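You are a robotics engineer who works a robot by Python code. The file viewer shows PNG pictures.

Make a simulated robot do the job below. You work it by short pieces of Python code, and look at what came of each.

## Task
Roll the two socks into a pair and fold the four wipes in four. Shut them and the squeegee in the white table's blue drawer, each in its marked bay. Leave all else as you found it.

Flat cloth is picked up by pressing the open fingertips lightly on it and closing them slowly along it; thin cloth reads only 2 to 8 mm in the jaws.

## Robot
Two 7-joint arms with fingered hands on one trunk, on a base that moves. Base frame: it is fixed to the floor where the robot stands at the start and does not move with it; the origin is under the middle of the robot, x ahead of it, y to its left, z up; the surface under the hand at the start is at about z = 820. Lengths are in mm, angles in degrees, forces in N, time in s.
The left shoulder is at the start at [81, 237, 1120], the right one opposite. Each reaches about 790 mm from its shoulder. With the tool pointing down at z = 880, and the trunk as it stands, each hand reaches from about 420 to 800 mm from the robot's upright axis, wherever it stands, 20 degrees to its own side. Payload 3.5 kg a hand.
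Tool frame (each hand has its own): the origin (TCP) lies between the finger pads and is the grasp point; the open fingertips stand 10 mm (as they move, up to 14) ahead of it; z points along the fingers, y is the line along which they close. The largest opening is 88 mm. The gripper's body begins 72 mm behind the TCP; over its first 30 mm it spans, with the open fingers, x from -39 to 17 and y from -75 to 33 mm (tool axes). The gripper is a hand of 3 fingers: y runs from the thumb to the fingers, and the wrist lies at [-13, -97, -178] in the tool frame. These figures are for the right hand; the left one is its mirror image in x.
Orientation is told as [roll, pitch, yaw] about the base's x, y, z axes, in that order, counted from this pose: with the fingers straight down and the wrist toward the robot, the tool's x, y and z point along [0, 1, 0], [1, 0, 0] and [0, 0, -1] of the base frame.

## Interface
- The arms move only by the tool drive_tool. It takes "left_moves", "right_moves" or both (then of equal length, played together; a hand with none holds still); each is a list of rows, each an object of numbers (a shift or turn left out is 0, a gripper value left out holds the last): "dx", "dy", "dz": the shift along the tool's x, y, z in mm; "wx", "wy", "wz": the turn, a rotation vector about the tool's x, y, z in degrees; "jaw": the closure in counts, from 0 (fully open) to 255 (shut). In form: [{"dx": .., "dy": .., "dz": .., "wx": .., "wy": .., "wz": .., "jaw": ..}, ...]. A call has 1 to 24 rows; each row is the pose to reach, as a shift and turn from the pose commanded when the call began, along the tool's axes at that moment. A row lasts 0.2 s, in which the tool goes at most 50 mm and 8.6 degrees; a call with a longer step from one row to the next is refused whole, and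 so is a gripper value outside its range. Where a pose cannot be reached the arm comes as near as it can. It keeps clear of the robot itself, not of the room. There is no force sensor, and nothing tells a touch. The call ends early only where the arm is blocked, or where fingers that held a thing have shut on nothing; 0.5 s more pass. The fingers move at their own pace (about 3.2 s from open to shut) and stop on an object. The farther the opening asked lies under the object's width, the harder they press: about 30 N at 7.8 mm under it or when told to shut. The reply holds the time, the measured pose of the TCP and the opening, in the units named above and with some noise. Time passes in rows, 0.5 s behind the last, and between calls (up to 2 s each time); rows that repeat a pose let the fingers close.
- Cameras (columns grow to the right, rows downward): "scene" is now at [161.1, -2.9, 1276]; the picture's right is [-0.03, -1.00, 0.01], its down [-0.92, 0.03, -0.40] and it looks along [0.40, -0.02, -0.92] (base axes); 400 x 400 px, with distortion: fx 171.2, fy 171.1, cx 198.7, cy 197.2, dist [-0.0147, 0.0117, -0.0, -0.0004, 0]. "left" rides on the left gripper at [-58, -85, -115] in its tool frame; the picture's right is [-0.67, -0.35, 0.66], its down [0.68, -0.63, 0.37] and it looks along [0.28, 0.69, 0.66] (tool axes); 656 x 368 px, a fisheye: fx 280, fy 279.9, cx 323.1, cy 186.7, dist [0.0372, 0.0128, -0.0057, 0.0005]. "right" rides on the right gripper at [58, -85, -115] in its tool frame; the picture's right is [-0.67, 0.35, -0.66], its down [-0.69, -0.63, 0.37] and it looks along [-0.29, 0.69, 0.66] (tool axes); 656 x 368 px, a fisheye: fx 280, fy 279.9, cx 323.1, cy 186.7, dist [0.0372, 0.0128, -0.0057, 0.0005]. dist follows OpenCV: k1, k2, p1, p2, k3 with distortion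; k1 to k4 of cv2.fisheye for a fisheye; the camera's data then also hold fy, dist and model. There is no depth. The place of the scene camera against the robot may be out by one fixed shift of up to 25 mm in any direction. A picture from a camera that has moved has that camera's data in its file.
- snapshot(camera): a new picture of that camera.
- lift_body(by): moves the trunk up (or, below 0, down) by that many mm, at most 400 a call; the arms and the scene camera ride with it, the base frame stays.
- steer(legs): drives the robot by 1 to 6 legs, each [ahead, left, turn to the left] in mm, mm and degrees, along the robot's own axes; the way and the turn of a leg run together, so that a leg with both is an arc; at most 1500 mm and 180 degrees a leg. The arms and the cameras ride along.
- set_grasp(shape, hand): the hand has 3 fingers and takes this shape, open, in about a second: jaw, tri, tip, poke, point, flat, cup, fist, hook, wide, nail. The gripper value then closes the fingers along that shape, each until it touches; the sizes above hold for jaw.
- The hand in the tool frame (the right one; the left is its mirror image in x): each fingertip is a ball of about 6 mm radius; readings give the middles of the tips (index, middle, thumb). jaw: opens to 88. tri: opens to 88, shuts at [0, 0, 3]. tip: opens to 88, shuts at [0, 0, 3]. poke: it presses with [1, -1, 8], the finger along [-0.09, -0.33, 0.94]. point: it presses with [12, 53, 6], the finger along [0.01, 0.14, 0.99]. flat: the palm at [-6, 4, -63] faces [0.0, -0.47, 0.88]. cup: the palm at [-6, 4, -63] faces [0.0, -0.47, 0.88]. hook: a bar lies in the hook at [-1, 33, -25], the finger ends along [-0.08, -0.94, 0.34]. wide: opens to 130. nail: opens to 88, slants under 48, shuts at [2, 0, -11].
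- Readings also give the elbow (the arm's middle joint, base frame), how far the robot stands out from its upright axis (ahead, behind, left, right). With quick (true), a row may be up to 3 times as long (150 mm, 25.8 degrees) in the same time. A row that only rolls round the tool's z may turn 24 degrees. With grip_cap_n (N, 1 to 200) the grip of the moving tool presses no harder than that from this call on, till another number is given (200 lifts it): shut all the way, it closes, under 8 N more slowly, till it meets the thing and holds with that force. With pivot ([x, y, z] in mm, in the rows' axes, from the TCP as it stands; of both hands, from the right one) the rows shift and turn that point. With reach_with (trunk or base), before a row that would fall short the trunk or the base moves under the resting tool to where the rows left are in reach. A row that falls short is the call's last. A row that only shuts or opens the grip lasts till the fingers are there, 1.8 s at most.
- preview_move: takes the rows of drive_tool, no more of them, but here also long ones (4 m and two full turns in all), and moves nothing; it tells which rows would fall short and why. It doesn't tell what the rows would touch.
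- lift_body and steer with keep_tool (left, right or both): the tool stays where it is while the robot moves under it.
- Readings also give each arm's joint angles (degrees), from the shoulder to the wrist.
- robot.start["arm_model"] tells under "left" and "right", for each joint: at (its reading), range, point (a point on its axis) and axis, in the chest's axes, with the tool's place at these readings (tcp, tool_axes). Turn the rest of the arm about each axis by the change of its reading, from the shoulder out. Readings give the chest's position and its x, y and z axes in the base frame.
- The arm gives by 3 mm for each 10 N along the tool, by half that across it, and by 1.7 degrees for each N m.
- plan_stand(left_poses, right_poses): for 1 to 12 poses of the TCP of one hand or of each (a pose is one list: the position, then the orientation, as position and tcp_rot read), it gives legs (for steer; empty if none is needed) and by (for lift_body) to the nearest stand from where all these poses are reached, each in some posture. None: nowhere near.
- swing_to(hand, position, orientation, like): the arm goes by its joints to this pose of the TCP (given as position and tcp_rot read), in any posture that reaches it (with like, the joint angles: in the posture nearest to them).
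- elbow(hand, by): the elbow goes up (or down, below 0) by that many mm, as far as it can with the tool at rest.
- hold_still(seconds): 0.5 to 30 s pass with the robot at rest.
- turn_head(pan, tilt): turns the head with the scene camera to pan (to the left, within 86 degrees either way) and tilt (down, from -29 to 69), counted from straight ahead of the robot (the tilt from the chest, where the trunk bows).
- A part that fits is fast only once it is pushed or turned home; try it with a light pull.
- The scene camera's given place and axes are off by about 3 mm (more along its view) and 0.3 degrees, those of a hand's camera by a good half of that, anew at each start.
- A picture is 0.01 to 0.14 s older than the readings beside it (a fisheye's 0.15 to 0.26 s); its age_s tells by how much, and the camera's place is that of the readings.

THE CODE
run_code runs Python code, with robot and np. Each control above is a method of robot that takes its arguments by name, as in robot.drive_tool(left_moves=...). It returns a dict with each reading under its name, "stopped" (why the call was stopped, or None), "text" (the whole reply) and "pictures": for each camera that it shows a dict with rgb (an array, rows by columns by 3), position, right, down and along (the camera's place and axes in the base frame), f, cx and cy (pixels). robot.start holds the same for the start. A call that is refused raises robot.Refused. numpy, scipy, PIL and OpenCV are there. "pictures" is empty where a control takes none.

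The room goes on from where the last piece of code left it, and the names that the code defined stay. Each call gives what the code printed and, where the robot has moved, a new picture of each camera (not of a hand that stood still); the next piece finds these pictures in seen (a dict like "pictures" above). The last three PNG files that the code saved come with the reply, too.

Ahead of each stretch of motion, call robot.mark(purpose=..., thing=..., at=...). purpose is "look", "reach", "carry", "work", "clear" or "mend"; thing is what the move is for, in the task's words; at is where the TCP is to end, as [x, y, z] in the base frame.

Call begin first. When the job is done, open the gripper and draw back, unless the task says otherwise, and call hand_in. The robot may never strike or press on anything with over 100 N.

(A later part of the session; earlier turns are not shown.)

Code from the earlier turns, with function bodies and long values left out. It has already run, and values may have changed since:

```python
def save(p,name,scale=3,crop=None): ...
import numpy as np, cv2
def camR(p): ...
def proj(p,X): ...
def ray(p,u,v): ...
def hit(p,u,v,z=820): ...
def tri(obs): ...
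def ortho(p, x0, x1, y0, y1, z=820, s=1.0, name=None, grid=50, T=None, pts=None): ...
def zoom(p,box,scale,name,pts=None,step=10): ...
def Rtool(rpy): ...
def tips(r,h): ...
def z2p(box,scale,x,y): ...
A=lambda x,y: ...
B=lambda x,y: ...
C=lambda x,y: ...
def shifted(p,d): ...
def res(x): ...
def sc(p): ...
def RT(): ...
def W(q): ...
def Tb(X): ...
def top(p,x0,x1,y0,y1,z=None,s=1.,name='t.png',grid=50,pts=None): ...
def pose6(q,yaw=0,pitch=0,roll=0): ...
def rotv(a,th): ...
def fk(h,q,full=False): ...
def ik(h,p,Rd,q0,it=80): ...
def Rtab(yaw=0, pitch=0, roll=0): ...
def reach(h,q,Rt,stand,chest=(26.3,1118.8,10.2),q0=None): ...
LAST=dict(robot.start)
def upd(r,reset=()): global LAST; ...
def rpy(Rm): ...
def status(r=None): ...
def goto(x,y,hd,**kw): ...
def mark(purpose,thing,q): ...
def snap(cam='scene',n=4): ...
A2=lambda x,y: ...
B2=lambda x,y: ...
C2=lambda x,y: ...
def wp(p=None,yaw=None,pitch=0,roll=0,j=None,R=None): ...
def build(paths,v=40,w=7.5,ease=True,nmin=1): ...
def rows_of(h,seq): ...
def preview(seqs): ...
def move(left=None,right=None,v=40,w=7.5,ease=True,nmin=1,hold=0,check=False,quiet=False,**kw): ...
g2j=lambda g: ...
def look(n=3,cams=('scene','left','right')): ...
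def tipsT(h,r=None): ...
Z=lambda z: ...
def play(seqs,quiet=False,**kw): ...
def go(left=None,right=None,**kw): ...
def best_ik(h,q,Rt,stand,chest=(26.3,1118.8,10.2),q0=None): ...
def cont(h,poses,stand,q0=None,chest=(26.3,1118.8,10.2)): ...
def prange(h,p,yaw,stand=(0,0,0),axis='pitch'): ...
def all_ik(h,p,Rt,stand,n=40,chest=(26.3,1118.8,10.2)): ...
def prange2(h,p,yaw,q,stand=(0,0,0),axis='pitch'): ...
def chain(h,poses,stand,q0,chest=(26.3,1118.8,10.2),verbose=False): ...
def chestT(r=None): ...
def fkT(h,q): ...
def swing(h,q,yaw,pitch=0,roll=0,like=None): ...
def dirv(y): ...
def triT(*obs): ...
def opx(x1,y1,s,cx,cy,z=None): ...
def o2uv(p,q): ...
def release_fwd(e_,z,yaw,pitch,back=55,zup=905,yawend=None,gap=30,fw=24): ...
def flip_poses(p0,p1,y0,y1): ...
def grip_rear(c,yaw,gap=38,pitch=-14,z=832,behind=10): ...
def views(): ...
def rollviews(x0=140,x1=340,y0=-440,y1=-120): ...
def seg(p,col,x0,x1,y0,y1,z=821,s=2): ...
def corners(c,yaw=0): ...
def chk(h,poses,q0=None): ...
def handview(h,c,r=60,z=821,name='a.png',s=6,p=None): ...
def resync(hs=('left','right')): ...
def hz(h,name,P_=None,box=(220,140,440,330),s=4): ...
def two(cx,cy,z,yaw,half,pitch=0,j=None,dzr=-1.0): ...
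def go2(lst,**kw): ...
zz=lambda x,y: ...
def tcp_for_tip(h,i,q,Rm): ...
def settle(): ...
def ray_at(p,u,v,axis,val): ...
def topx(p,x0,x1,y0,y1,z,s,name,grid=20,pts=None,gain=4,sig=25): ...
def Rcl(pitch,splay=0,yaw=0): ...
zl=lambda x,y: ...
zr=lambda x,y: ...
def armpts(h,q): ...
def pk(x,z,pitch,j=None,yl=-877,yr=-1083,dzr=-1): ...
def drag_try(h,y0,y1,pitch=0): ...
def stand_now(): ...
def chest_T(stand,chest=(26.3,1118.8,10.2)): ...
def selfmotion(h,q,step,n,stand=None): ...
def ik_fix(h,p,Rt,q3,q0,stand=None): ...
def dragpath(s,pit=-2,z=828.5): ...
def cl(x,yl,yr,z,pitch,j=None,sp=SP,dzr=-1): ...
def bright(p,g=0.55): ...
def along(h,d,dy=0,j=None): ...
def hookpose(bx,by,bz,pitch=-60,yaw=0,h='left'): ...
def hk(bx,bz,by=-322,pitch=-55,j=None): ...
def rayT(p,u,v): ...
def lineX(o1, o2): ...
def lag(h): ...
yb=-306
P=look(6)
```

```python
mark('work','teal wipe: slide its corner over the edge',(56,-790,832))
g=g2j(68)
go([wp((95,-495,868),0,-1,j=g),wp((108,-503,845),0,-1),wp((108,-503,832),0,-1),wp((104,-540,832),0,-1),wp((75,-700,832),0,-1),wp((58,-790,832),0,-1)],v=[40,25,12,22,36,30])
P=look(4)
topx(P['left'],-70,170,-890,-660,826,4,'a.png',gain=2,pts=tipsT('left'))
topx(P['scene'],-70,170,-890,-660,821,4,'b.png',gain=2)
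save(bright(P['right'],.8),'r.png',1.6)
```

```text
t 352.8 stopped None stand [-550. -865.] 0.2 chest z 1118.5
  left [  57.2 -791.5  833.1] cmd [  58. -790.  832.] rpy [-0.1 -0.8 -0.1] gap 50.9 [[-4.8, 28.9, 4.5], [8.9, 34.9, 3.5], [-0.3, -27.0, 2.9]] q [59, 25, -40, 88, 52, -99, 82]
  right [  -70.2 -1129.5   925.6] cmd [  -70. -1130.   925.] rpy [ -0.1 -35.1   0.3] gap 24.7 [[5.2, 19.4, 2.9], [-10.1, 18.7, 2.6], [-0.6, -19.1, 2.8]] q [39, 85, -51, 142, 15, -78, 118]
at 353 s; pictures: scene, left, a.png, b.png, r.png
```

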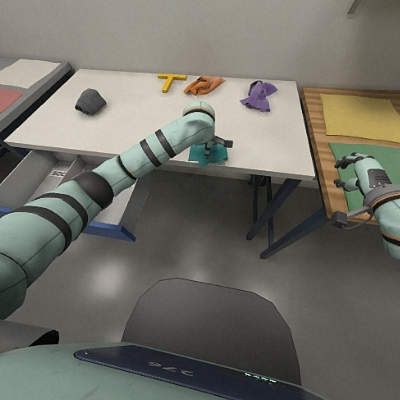

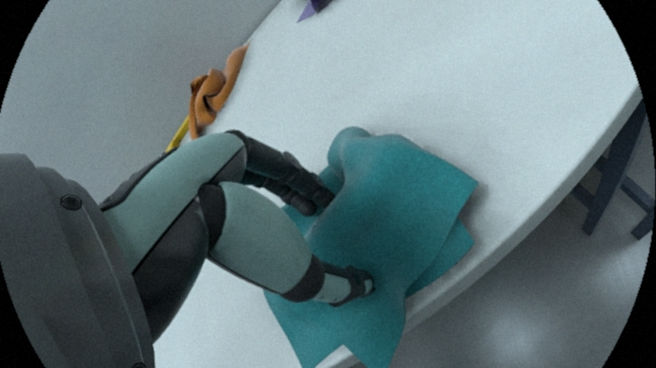

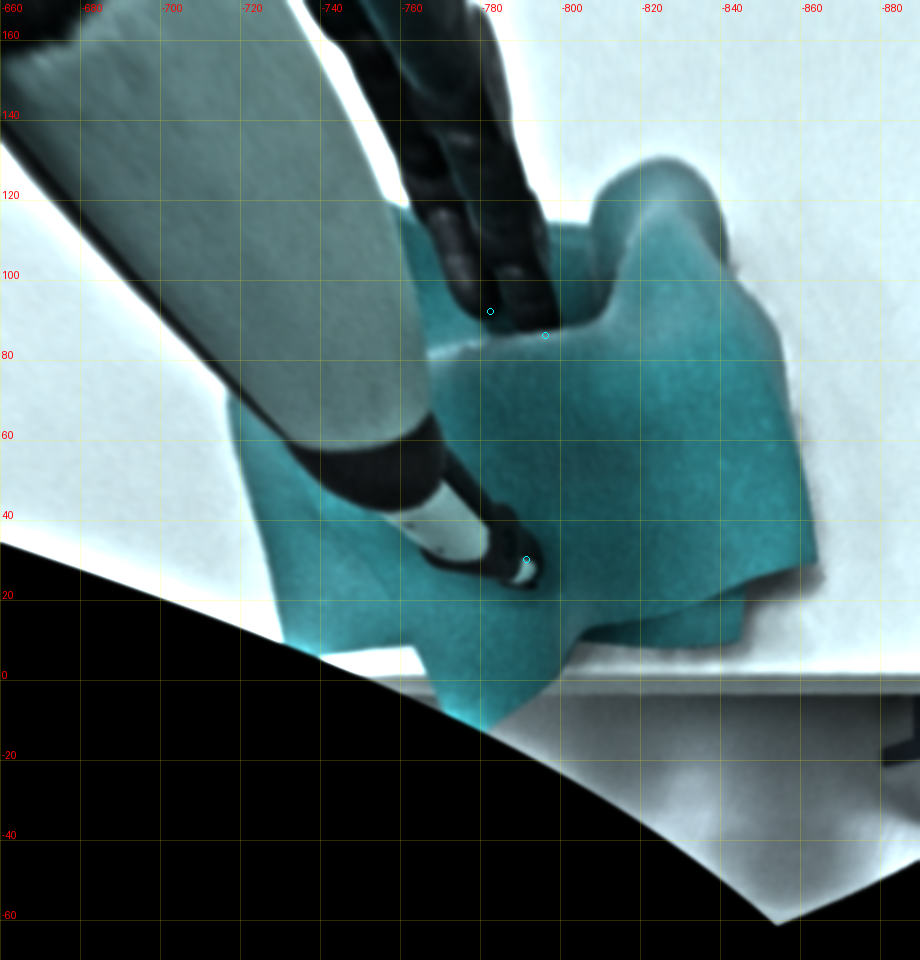

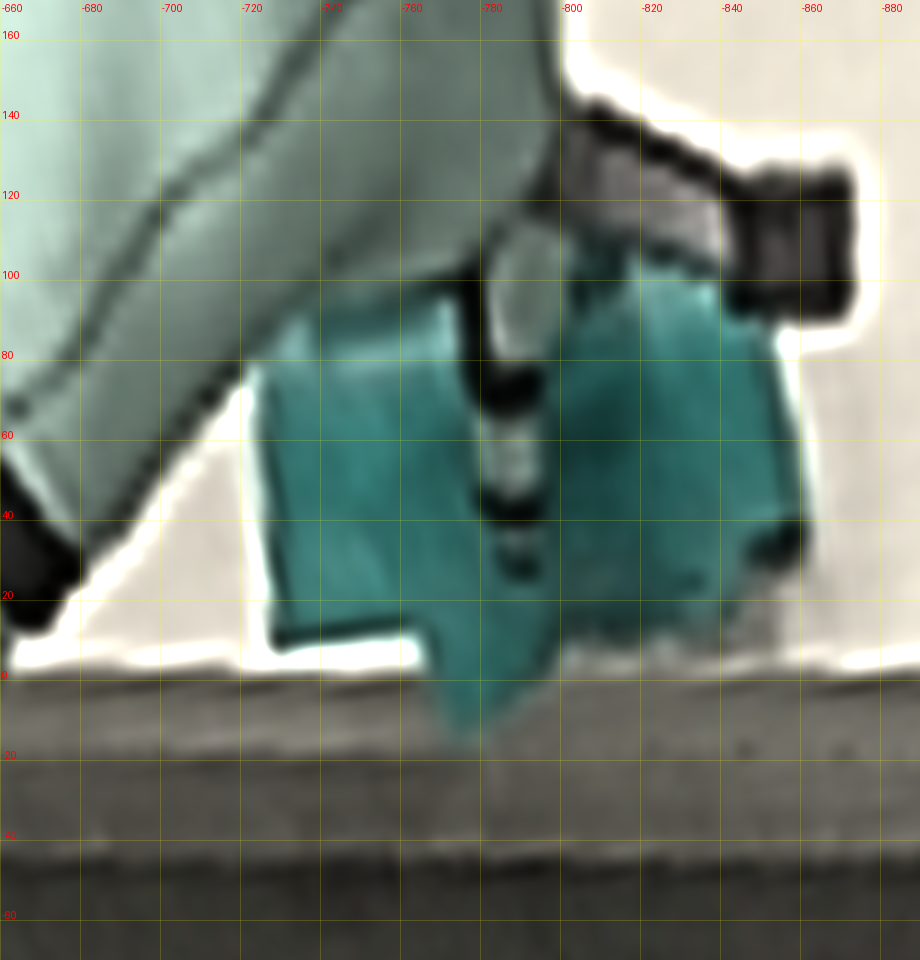

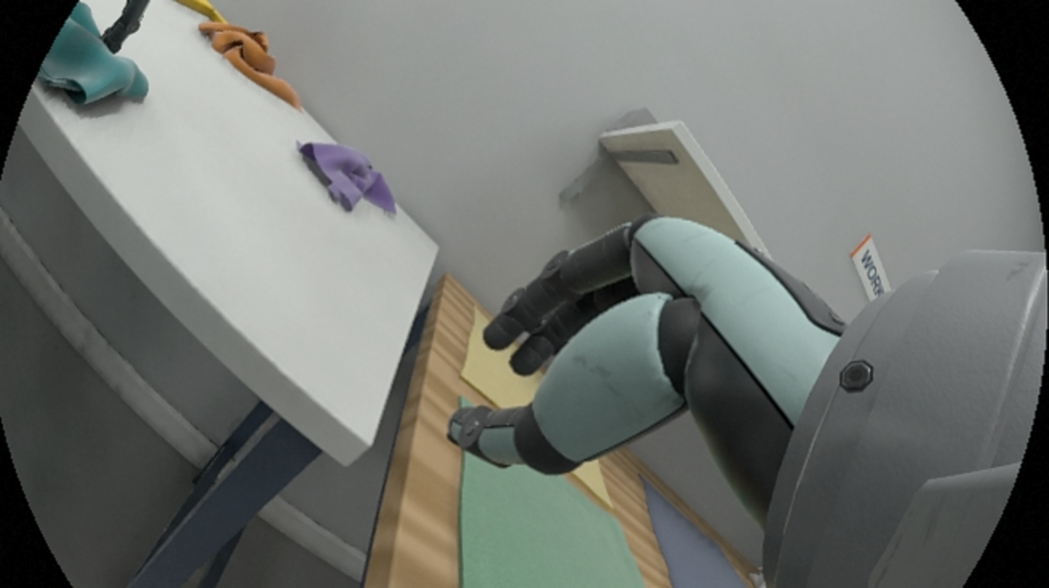

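```python
go([wp((40,-790,832),0,-1)],v=12,quiet=True)
mark('reach','teal wipe: top corner',(-6,-778,812))
go([wp((36,-789,866),0,-6,j=g2j(56)),wp((-40,-782,875),0,-42),wp((-66,-778,836),0,-64),wp((-44,-778,815),0,-75,j=g2j(58))],v=[25,40,35,25])
P=look(4)
save(bright(P['left'],.7),'l.png',1.6)
topx(P['scene'],-70,170,-890,-660,821,4,'b.png',gain=2)
```

```text
t 357.6 stopped None stand [-550. -865.] 0.2 chest z 1118.2
  left [ -43.3 -777.4  815. ] cmd [ -44. -778.  815.] rpy [ -0.6 -74.9   0.7] gap 56.6 [[-5.6, 34.1, 2.5], [8.4, 33.8, 2.8], [1.2, -34.3, 2.2]] q [36, 31, -73, 95, -52, -98, 141]
  right [  -69.7 -1129.3   925.5] cmd [  -70. -1130.   925.] rpy [ -0.1 -35.1   0.3] gap 24.7 [[5.2, 19.4, 2.9], [-10.1, 18.7, 2.6], [-0.6, -19.1, 2.8]] q [39, 85, -51, 142, 15, -78, 118]
at 358 s; pictures: scene, left, l.png, b.png
```

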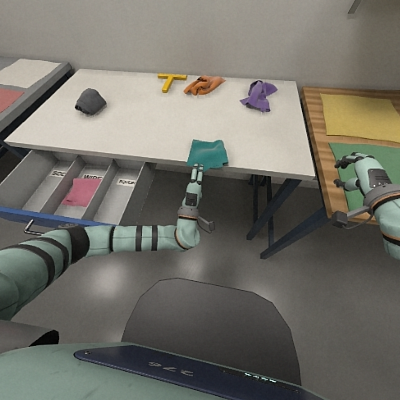

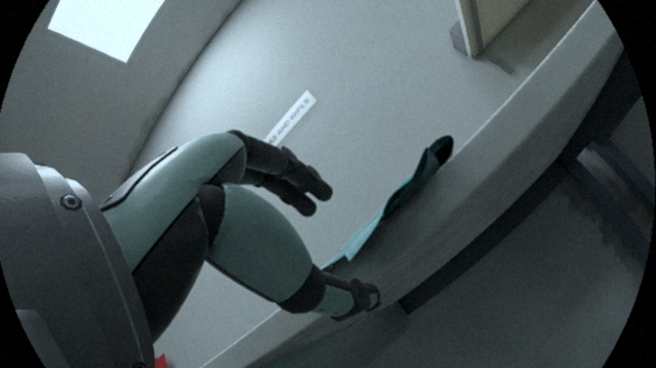

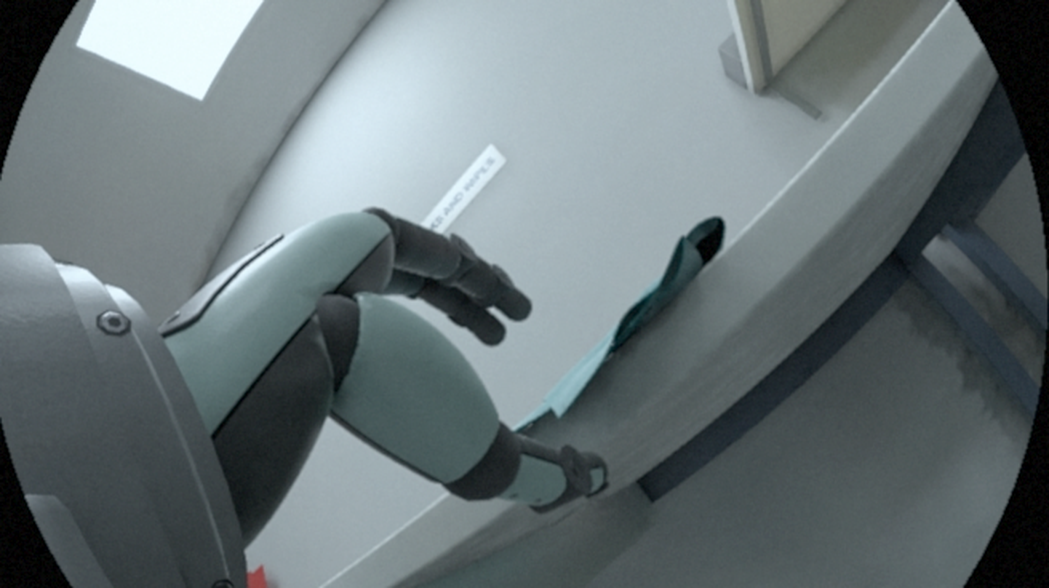

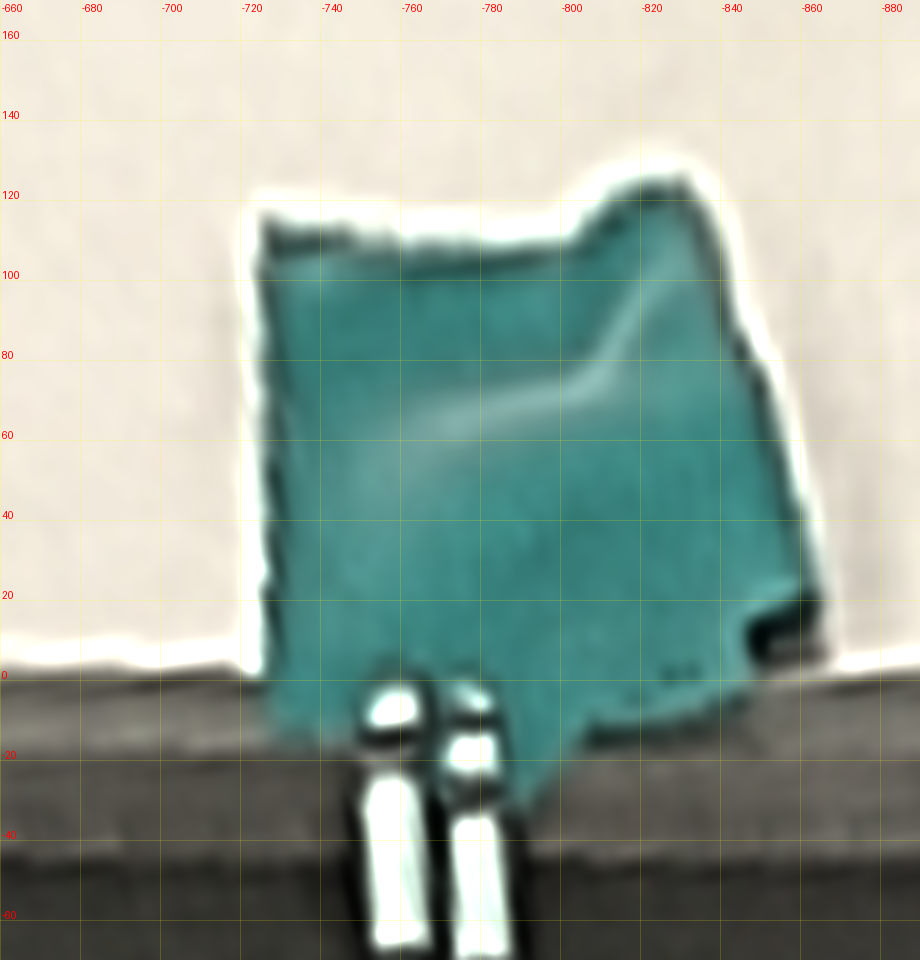

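```python
for x in(-25,-30,-35,-40): print(ray_at(P['left'],349,260.5,0,x))
zoom(bright(P['left'],.6),(300,170,440,320),7,'a.png')
zoom(bright(P['scene'],.7),(180,135,235,185),16,'b.png',step=5)
```

```text
[ -25. -768.  806.]
[ -30. -770.  805.]
[ -35. -772.  803.]
[ -40. -774.  802.]
at 358 s; pictures: a.png, b.png
```

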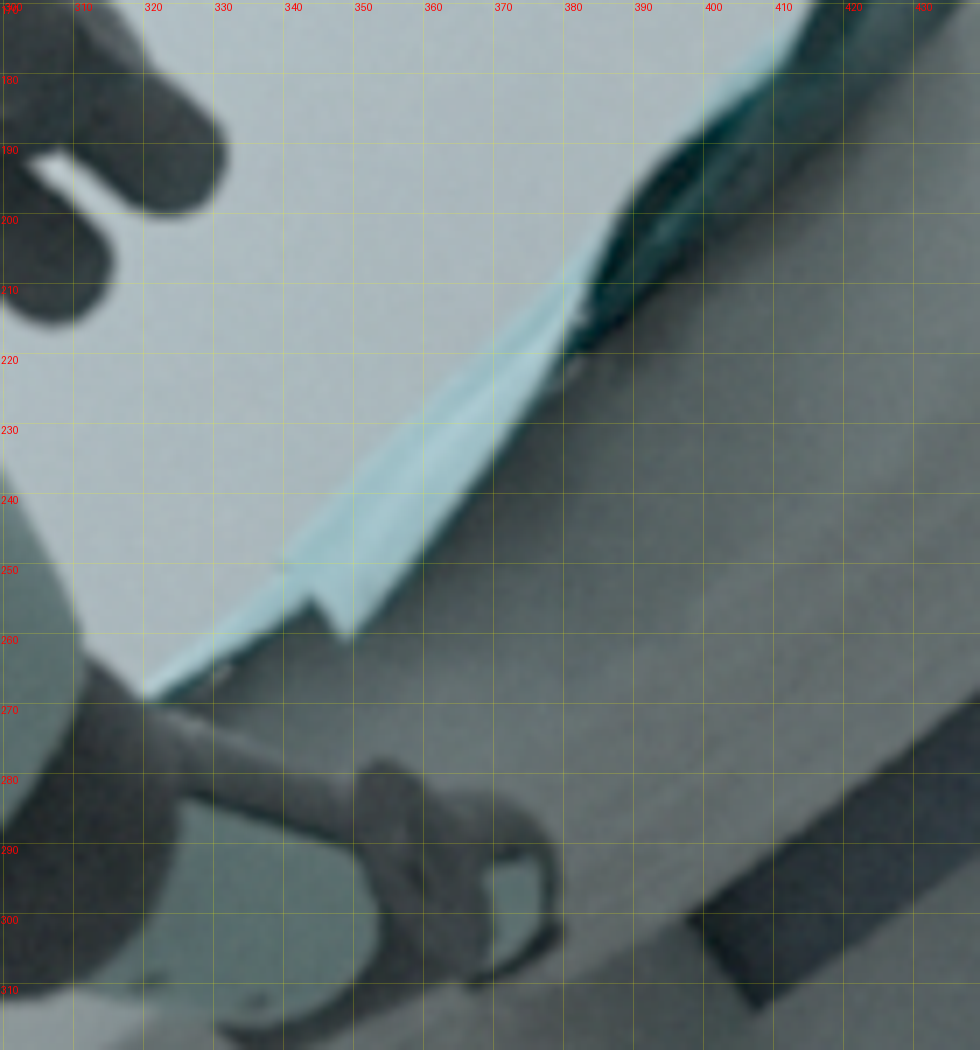

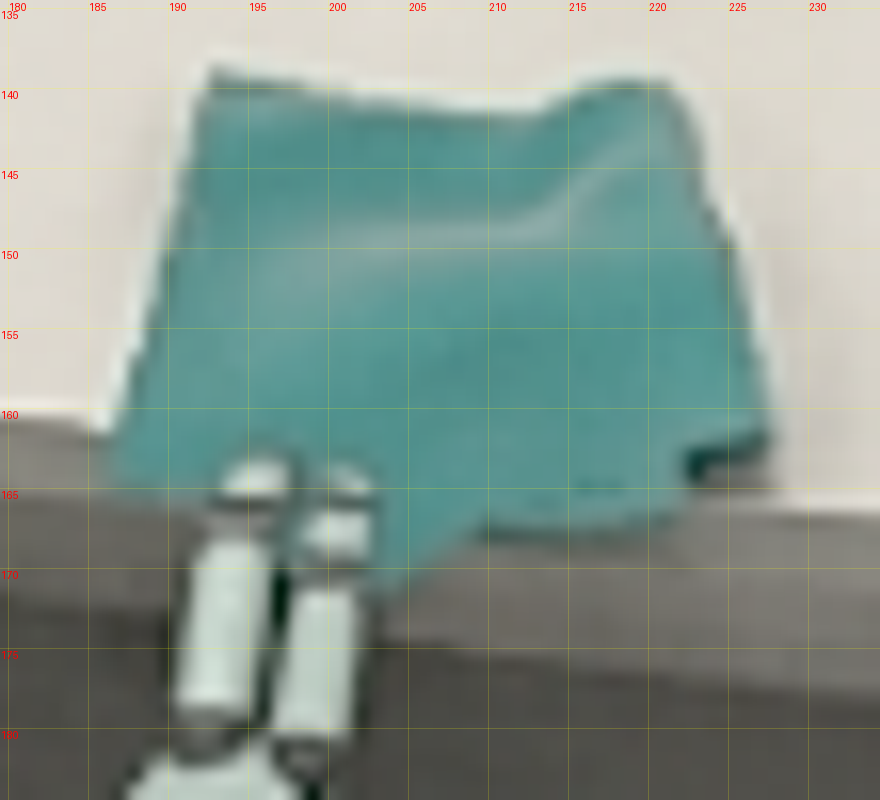

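```python
go([wp((-15,-780,812),0,-75,j=g2j(48)),wp((-18,-780,815),0,-75,j=g2j(26)),wp((-20,-780,819),0,-75,j=255)],v=20,hold=2,grip_cap_n=14)
P=look(3)
zoom(bright(P['left'],.6),(270,150,450,320),6,'a.png',step=0)
```

```text
t 362.6 stopped None stand [-550. -865.] 0.2 chest z 1118.2
  left [ -19.9 -779.3  818.5] cmd [ -20. -780.  819.] rpy [ -0.5 -74.9   0.6] gap 5.5 [[-4.9, 5.9, 2.0], [8.8, 6.2, 0.9], [-1.0, -0.9, 0.2]] q [38, 30, -71, 92, -52, -95, 141]
  right [  -69.6 -1129.4   925.5] cmd [  -70. -1130.   925.] rpy [ -0.1 -35.1   0.3] gap 24.7 [[5.2, 19.4, 2.9], [-10.1, 18.7, 2.6], [-0.6, -19.1, 2.8]] q [39, 86, -51, 142, 15, -78, 118]
at 363 s; pictures: scene, left, a.png
```

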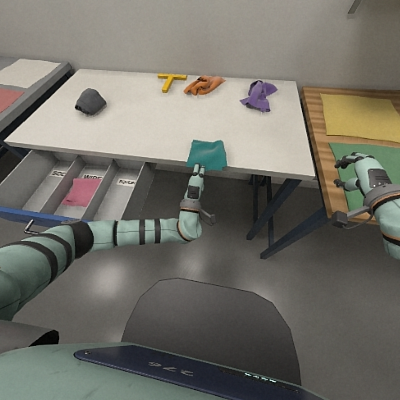

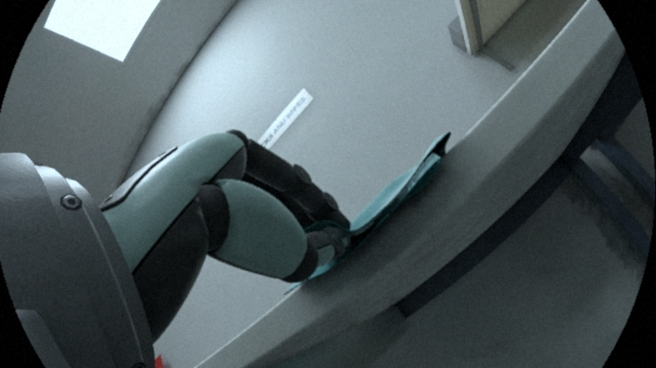

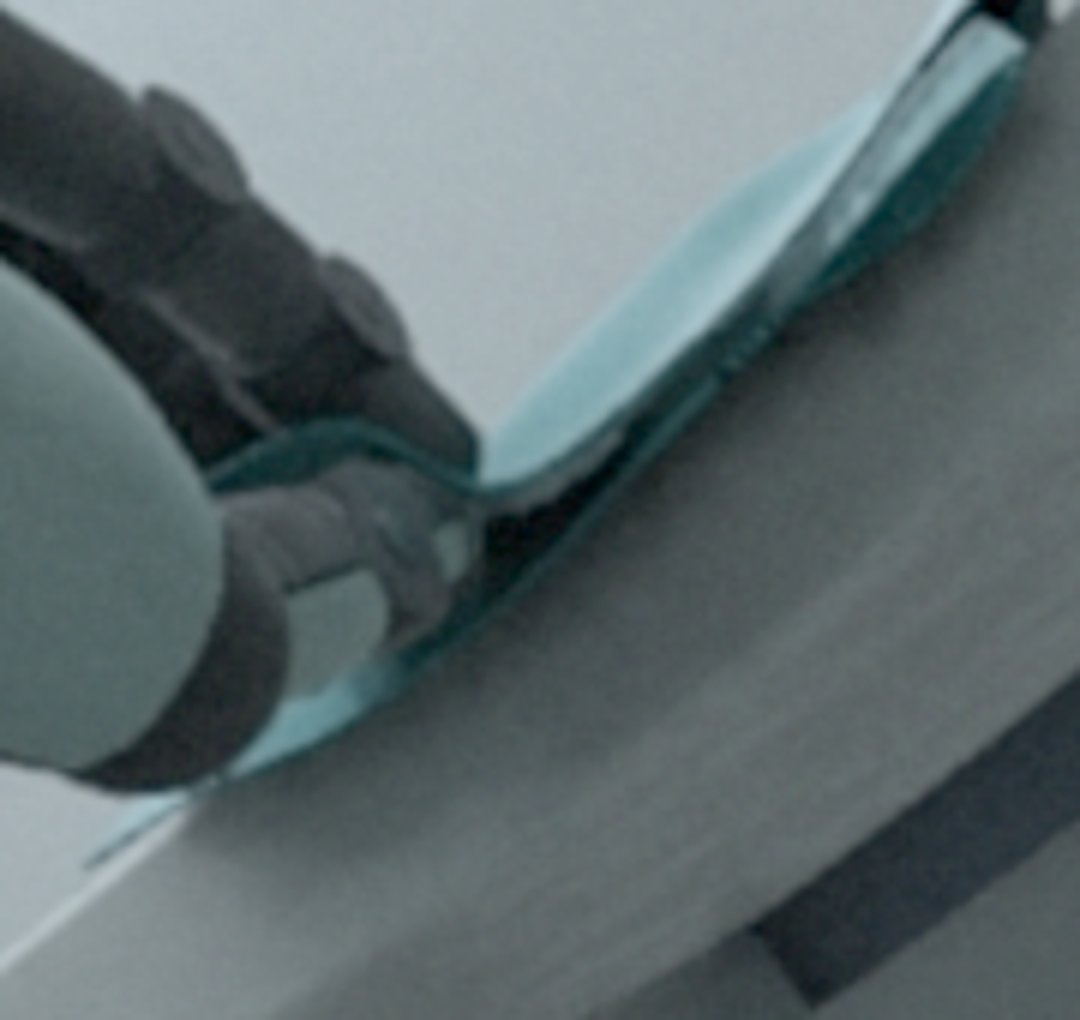

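```python
mark('work','teal wipe: shake it open by one corner',(60,-770,1180))
L=[wp((0,-780,875),0,-60),wp((50,-776,990),0,-38),wp((60,-770,1180),0,-28)]
R_=[wp((-50,-1115,940),R=Rcl(-30,12)),wp((0,-1070,960),R=Rcl(-18,38)),wp((30,-1020,970),R=Rcl(-8,62))]
move(L,R_,check=True)
go(L,R_,v=[28,36,42])
P=look(4)
save(bright(P['scene'],.8),'s.png',4,(110,0,330,220))
save(bright(P['left'],.7),'l.png',1.6)
save(bright(P['right'],.7),'r.png',1.6)
```

```text
12 rows: every row is in reach
left fingertips at the last pose, as now bent (base frame): [[302.0, -467.0, 1181.0], [305.0, -453.0, 1182.0], [296.0, -461.0, 1179.0]]
right fingertips at the last pose, as now bent (base frame): [[224.0, -695.0, 976.0], [224.0, -702.0, 963.0], [188.0, -688.0, 967.0]]
t 366.2 stopped None stand [-550. -865.] 0.2 chest z 1117.8
  left [  59.9 -769.1 1179.4] cmd [  60. -770. 1180.] rpy [  0.  -28.1   0.1] gap 5.3 [[-4.9, 5.9, 2.0], [8.8, 6.1, 2.6], [-1.1, -0.8, -0.1]] q [84, 32, -24, 103, 66, -128, 90]
  right [   30.1 -1020.2   970.1] cmd [   30. -1020.   970.] rpy [61.8 -7.8 -0.2] gap 24.7 [[5.2, 19.4, 2.9], [-10.1, 18.7, 2.6], [-0.6, -19.1, 2.8]] q [80, 78, -86, 105, 60, 7, 91]
at 369 s; pictures: scene, right, left, s.png, l.png, r.png
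```

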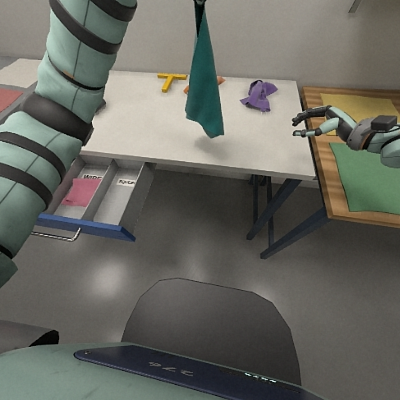

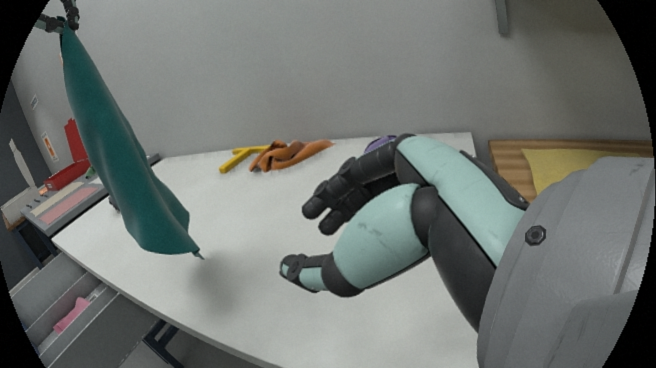

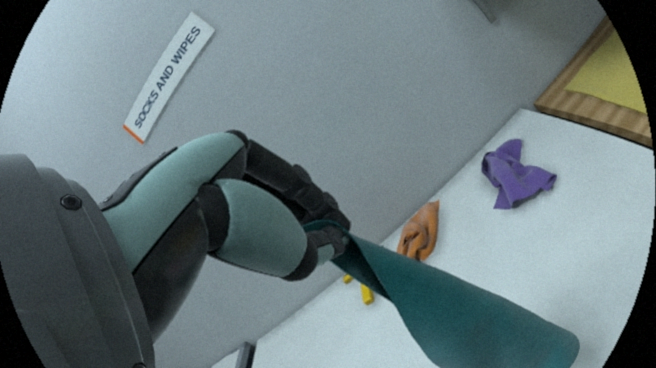

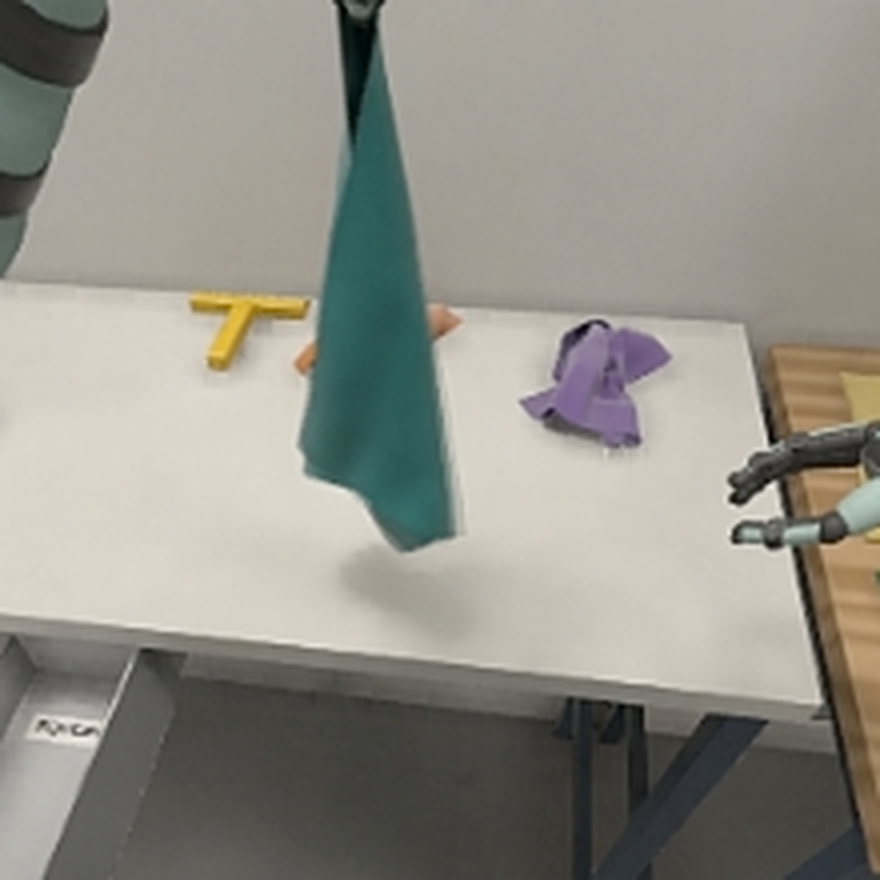

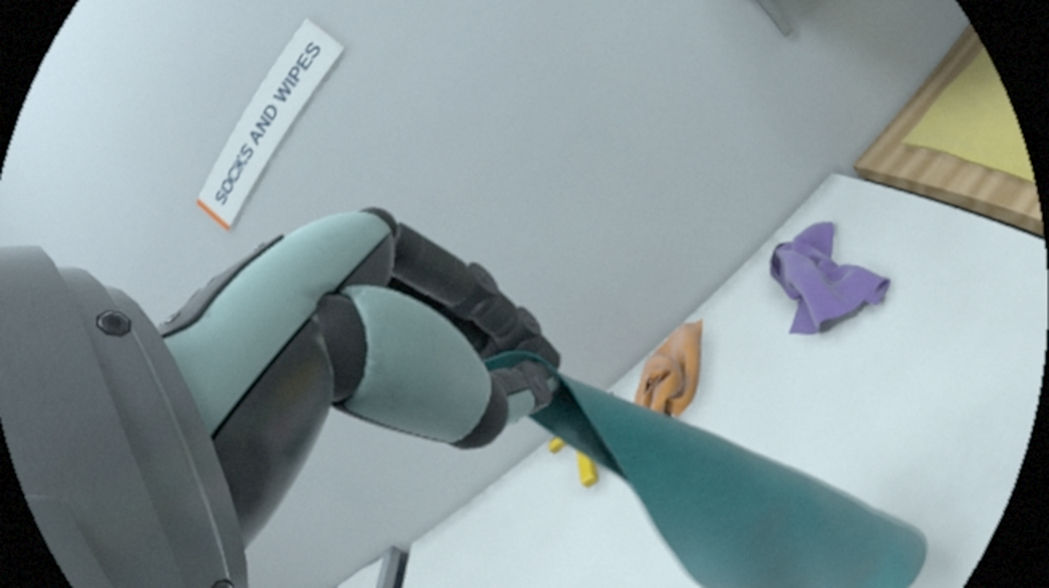

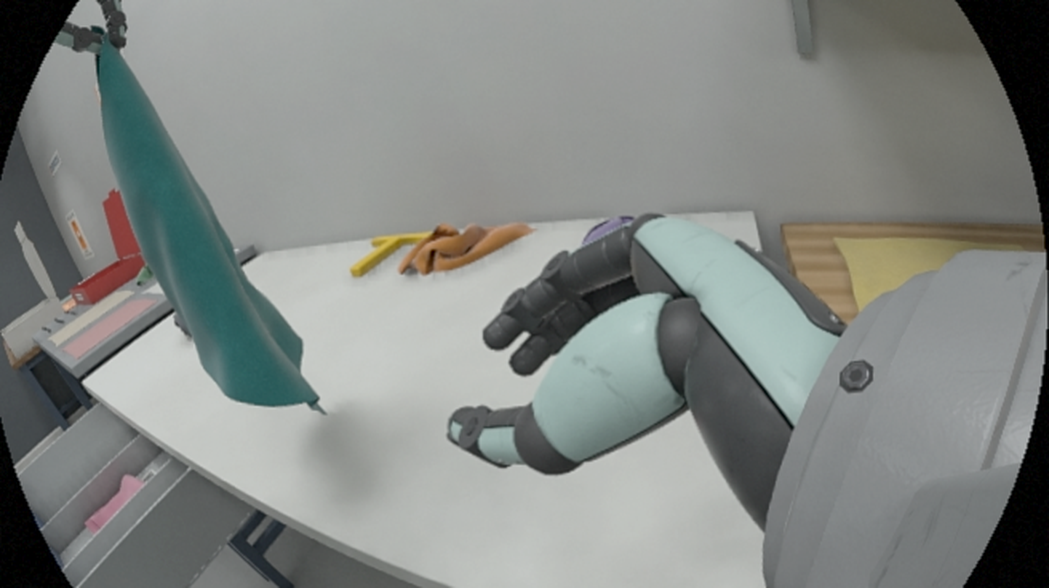

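```python
P=look(6)
zoom(bright(P['scene'],.55),(165,0,245,150),7,'a.png')
zoom(bright(P['right'],.5),(40,10,230,280),4,'b.png',step=0)
zoom(bright(P['left'],.5),(300,200,600,368),3.6,'c.png',step=0)
```

```text
at 369 s; pictures: a.png, b.png, c.png
```

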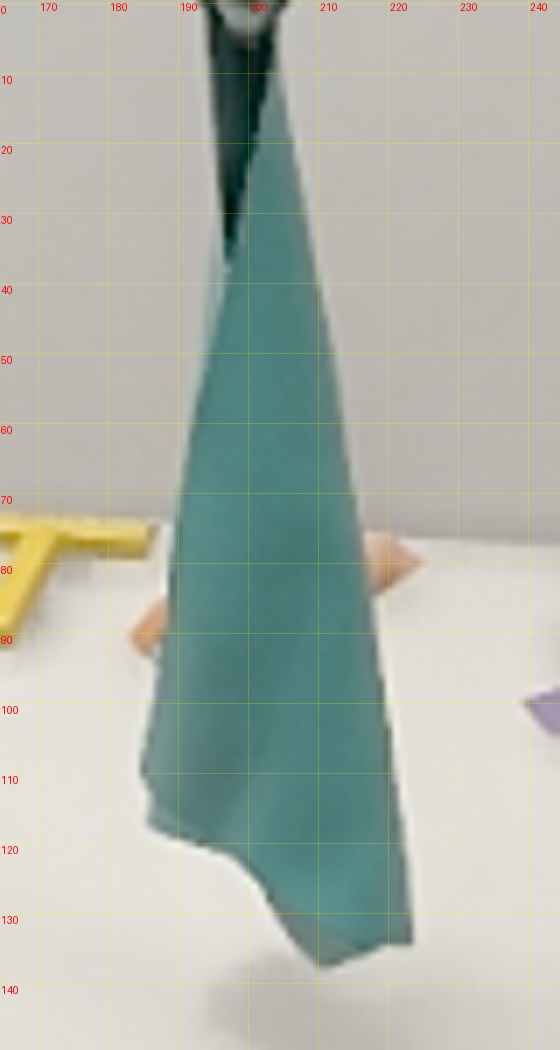

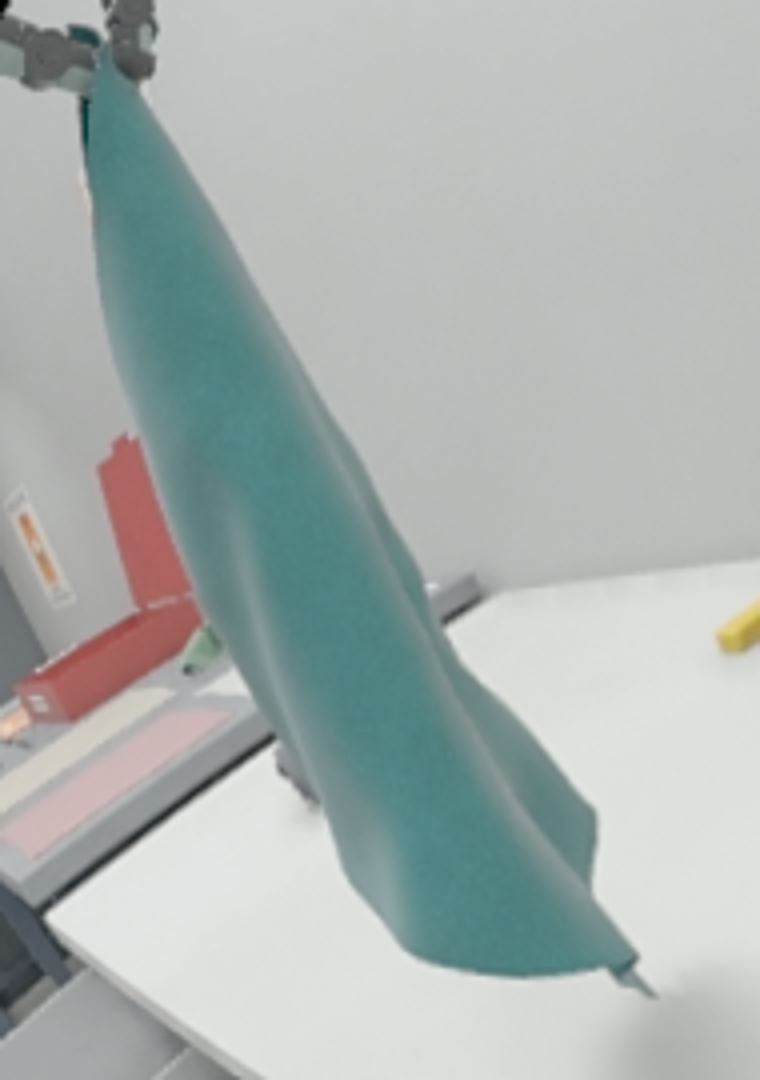

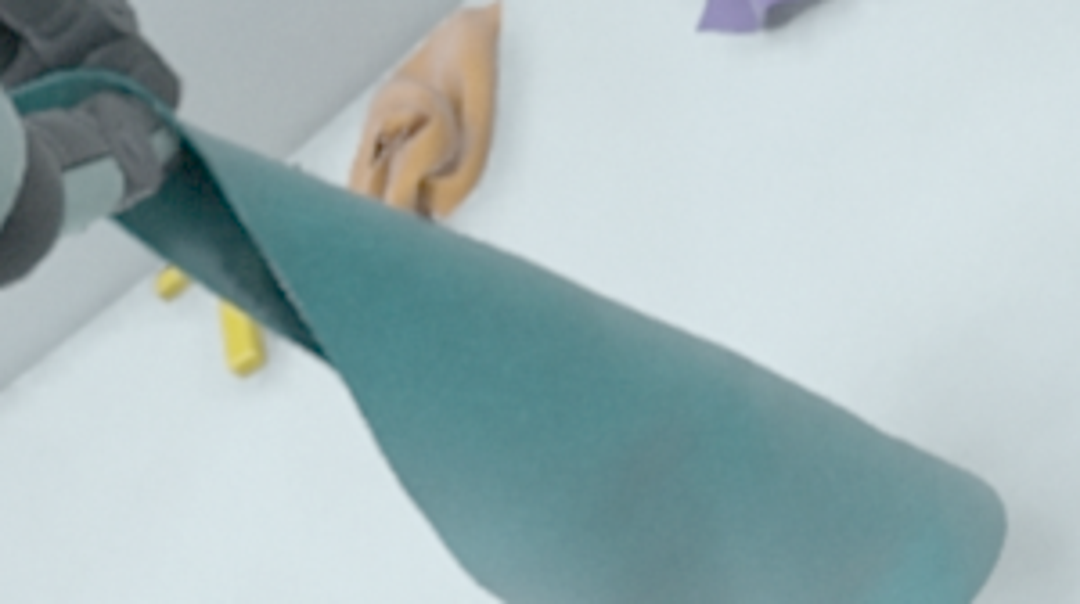

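```python
A=np.array([62,-769,1178.])
def on_sphere(p,u,v,c,r):
    p0,d=rayT(p,u,v); d=d/np.linalg.norm(d); b=(c-p0)@d; disc=b*b-((c-p0)@(c-p0)-r*r)
    return [np.round(p0+d*(b+s*np.sqrt(max(disc,0)))) for s in(-1,1)]
for r_ in(225,235,245): print(r_,on_sphere(P['right'],189,213.7,A,r_))
print('C',triT((P['right'],204,259),(P['scene'],210.5,137.5)),triT((P['right'],199,249.5),(P['scene'],223.3,134)))
print(triT((P['right'],189,213.7),(P['scene'],184.5,110)),triT((P['right'],127,229),(P['scene'],184.5,110)),triT((P['right'],142,247),(P['scene'],185.5,117.5)))
```

```text
225 [array([  58., -872.,  958.]), array([  58., -872.,  958.])]
235 [array([  58., -872.,  958.]), array([  58., -872.,  958.])]
245 [array([  45., -895.,  968.]), array([  70., -849.,  947.])]
C (array([  87.6, -795.6,  856.7]), [[-0.1, -0.6], [0.0, 0.3]]) (array([  64.9, -838. ,  898.1]), [[0.0, 1.4], [-0.0, -0.5]])
(array([ 167.8, -690.3,  882.3]), [[-0.5, -7.8], [0.2, 4.1]]) (array([  53.7, -723.8,  949.6]), [[-1.5, -16.1], [0.8, 8.1]]) (array([  59.1, -724. ,  918.5]), [[-2.2, -17.6], [1.3, 8.5]])
at 369 s; pictures: none, as the robot has not moved
```

```python
w1=[wp((45,-790,1180),-50,-30),wp((35,-810,1180),-100,-30)]
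move(w1,check=True); move(w1+[wp((45,-790,1180),-50,-30),wp((40,-770,1120),0,-25)],check=True)
mark('work','teal wipe: turn its flap to the right hand',(35,-810,1180))
go(w1,w=7.5)
P=look(1)
P=look(4)
zoom(bright(P['scene'],.55),(165,0,265,150),6,'a.png')
save(bright(P['right'],.55),'r.png',1.8)
save(bright(P['left'],.55),'l.png',1.4)
```

```text
15 rows: every row is in reach
left fingertips at the last pose, as now bent (base frame): [[255.0, -497.0, 1181.0], [268.0, -502.0, 1181.0], [262.0, -493.0, 1180.0]]
28 rows: every row is in reach
left fingertips at the last pose, as now bent (base frame): [[282.0, -462.0, 1121.0], [286.0, -448.0, 1121.0], [277.0, -457.0, 1120.0]]
t 372.2 stopped None stand [-550. -865.] 0.2 chest z 1117.9
  left [  34.6 -810.  1179.9] cmd [  35. -810. 1180.] rpy [  0.  -30.3 -99.7] gap 4.1 [[-5.6, 3.8, 2.1], [8.4, 7.4, 2.1], [0.6, -1.6, 0.1]] q [93, 28, -8, 48, 146, -124, -10]
  right [   30.4 -1020.    970.4] cmd [   30. -1020.   970.] rpy [61.8 -7.8 -0.2] gap 24.7 [[5.2, 19.4, 2.9], [-10.1, 18.7, 2.6], [-0.6, -19.1, 2.8]] q [80, 78, -86, 105, 60, 7, 91]
at 374 s; pictures: scene, left, a.png, r.png, l.png
```

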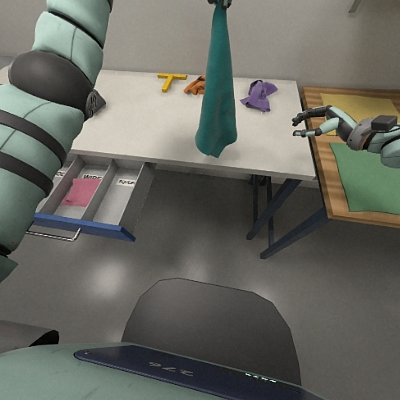

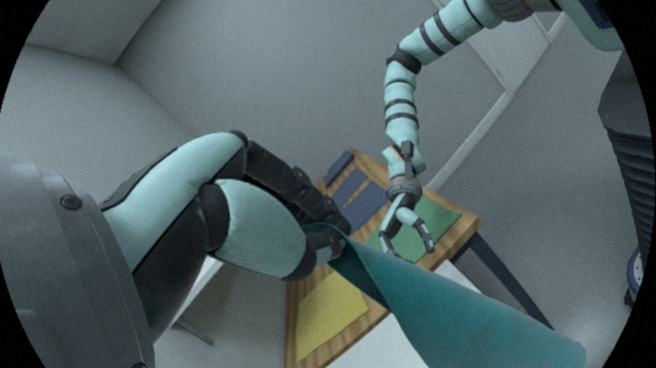

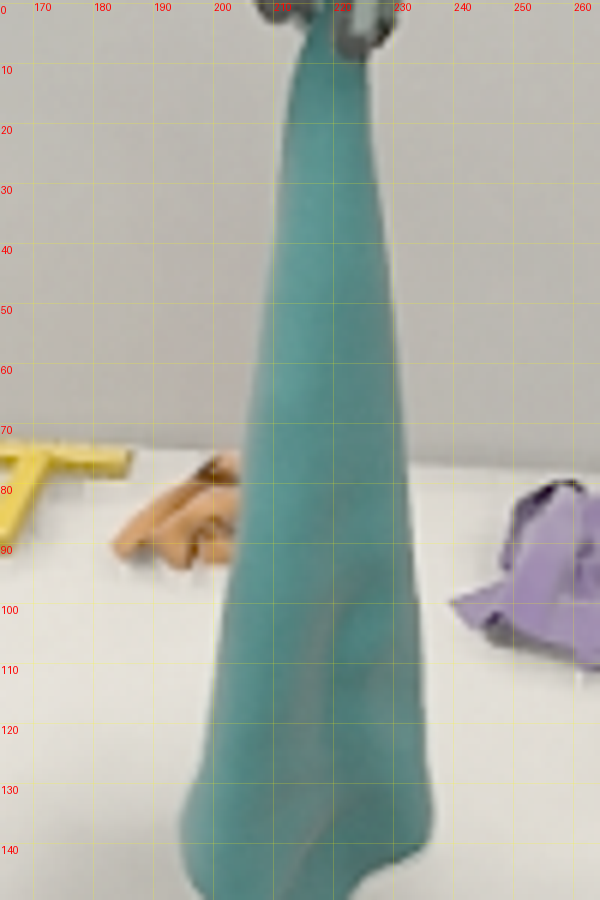

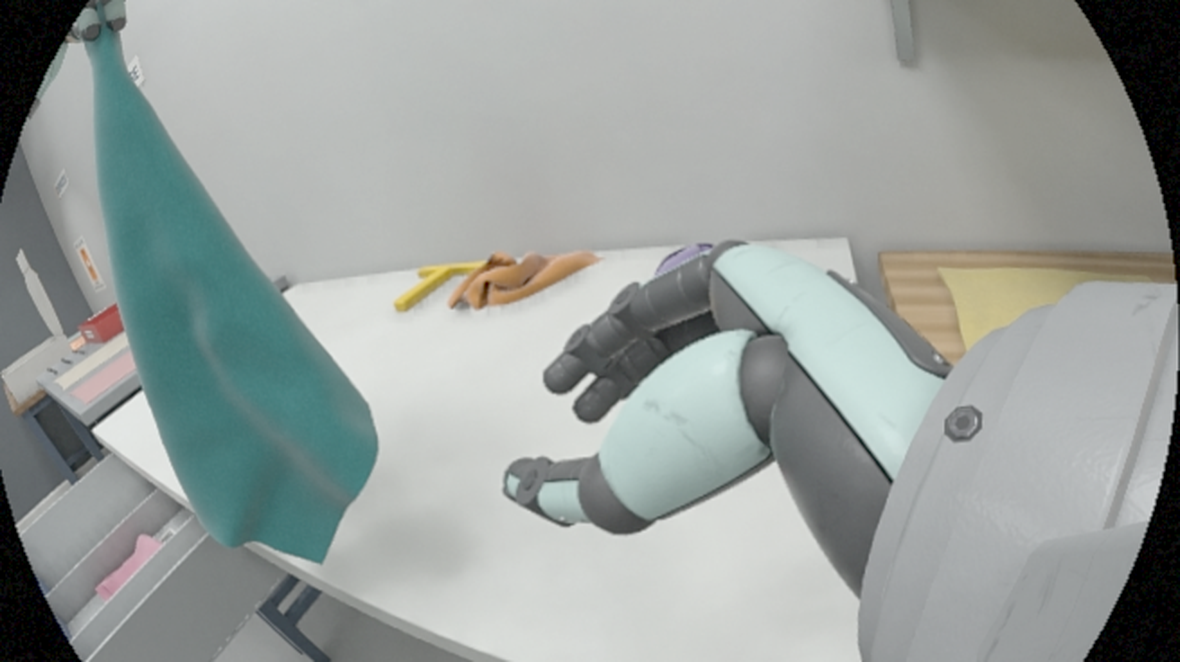

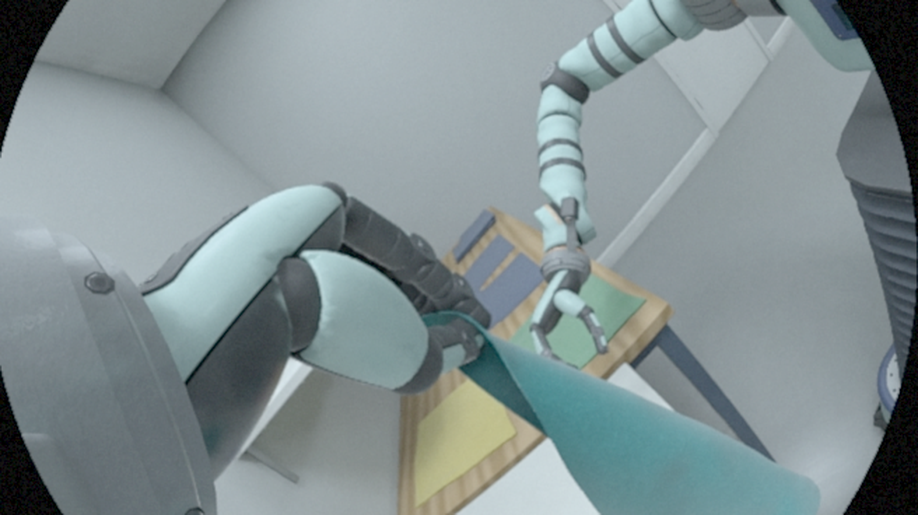

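```python
print(LAST["left joints allow a turn about the tool's z of"])
for yw,pit,x,z in[(-150,0,0,1160),(-170,15,0,1150),(-180,25,0,1150),(-170,10,-30,1150),(-190,25,-20,1140)]:
    w1=[wp(((35+x)/2,-805,(1180+z)/2),(-100+yw)/2,(-30+pit)/2),wp((x,-800,z),yw,pit)]
    r=preview(build({'left':w1})); print(yw,pit,x,z,r['text'].split('\n')[0][:170])
```

```text
[10.0, -170.0]
-150 0 0 1160 left hand would fall short: row 4, 5, 6, 7, 8, 9 (row 4: the arm is stretched; short by 4.0 mm and 7.0 degrees; no clear posture reaches the last pose from here; it does 
-170 15 0 1150 left hand would fall short: row 4, 5, 6, 7, 8, 9, 10, 11, 12, 13 (row 4: the arm is stretched; short by 3.0 mm and 7.0 degrees; another posture of the arm reaches the las
-180 25 0 1150 left hand would fall short: row 4, 5, 6, 7, 8, 9, 10, 11, 12, 13, 14 (row 4: the arm is stretched; short by 2.0 mm and 7.0 degrees; another posture of the arm reaches the
-170 10 -30 1150 left hand would fall short: row 4, 5, 6, 7, 8, 9, 10, 11, 12 (row 4: joint 4, 5, 6 at its end (1 is at the shoulder); short by 3.0 mm and 4.0 degrees; another posture of 
-190 25 -20 1140 left hand would fall short: row 4, 5, 6, 7, 8, 9, 10, 11, 12, 13, 14, 15 (row 4: the arm is stretched; short by 3.0 mm and 6.0 degrees; another posture of the arm reaches
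at 374 s; pictures: scene
```

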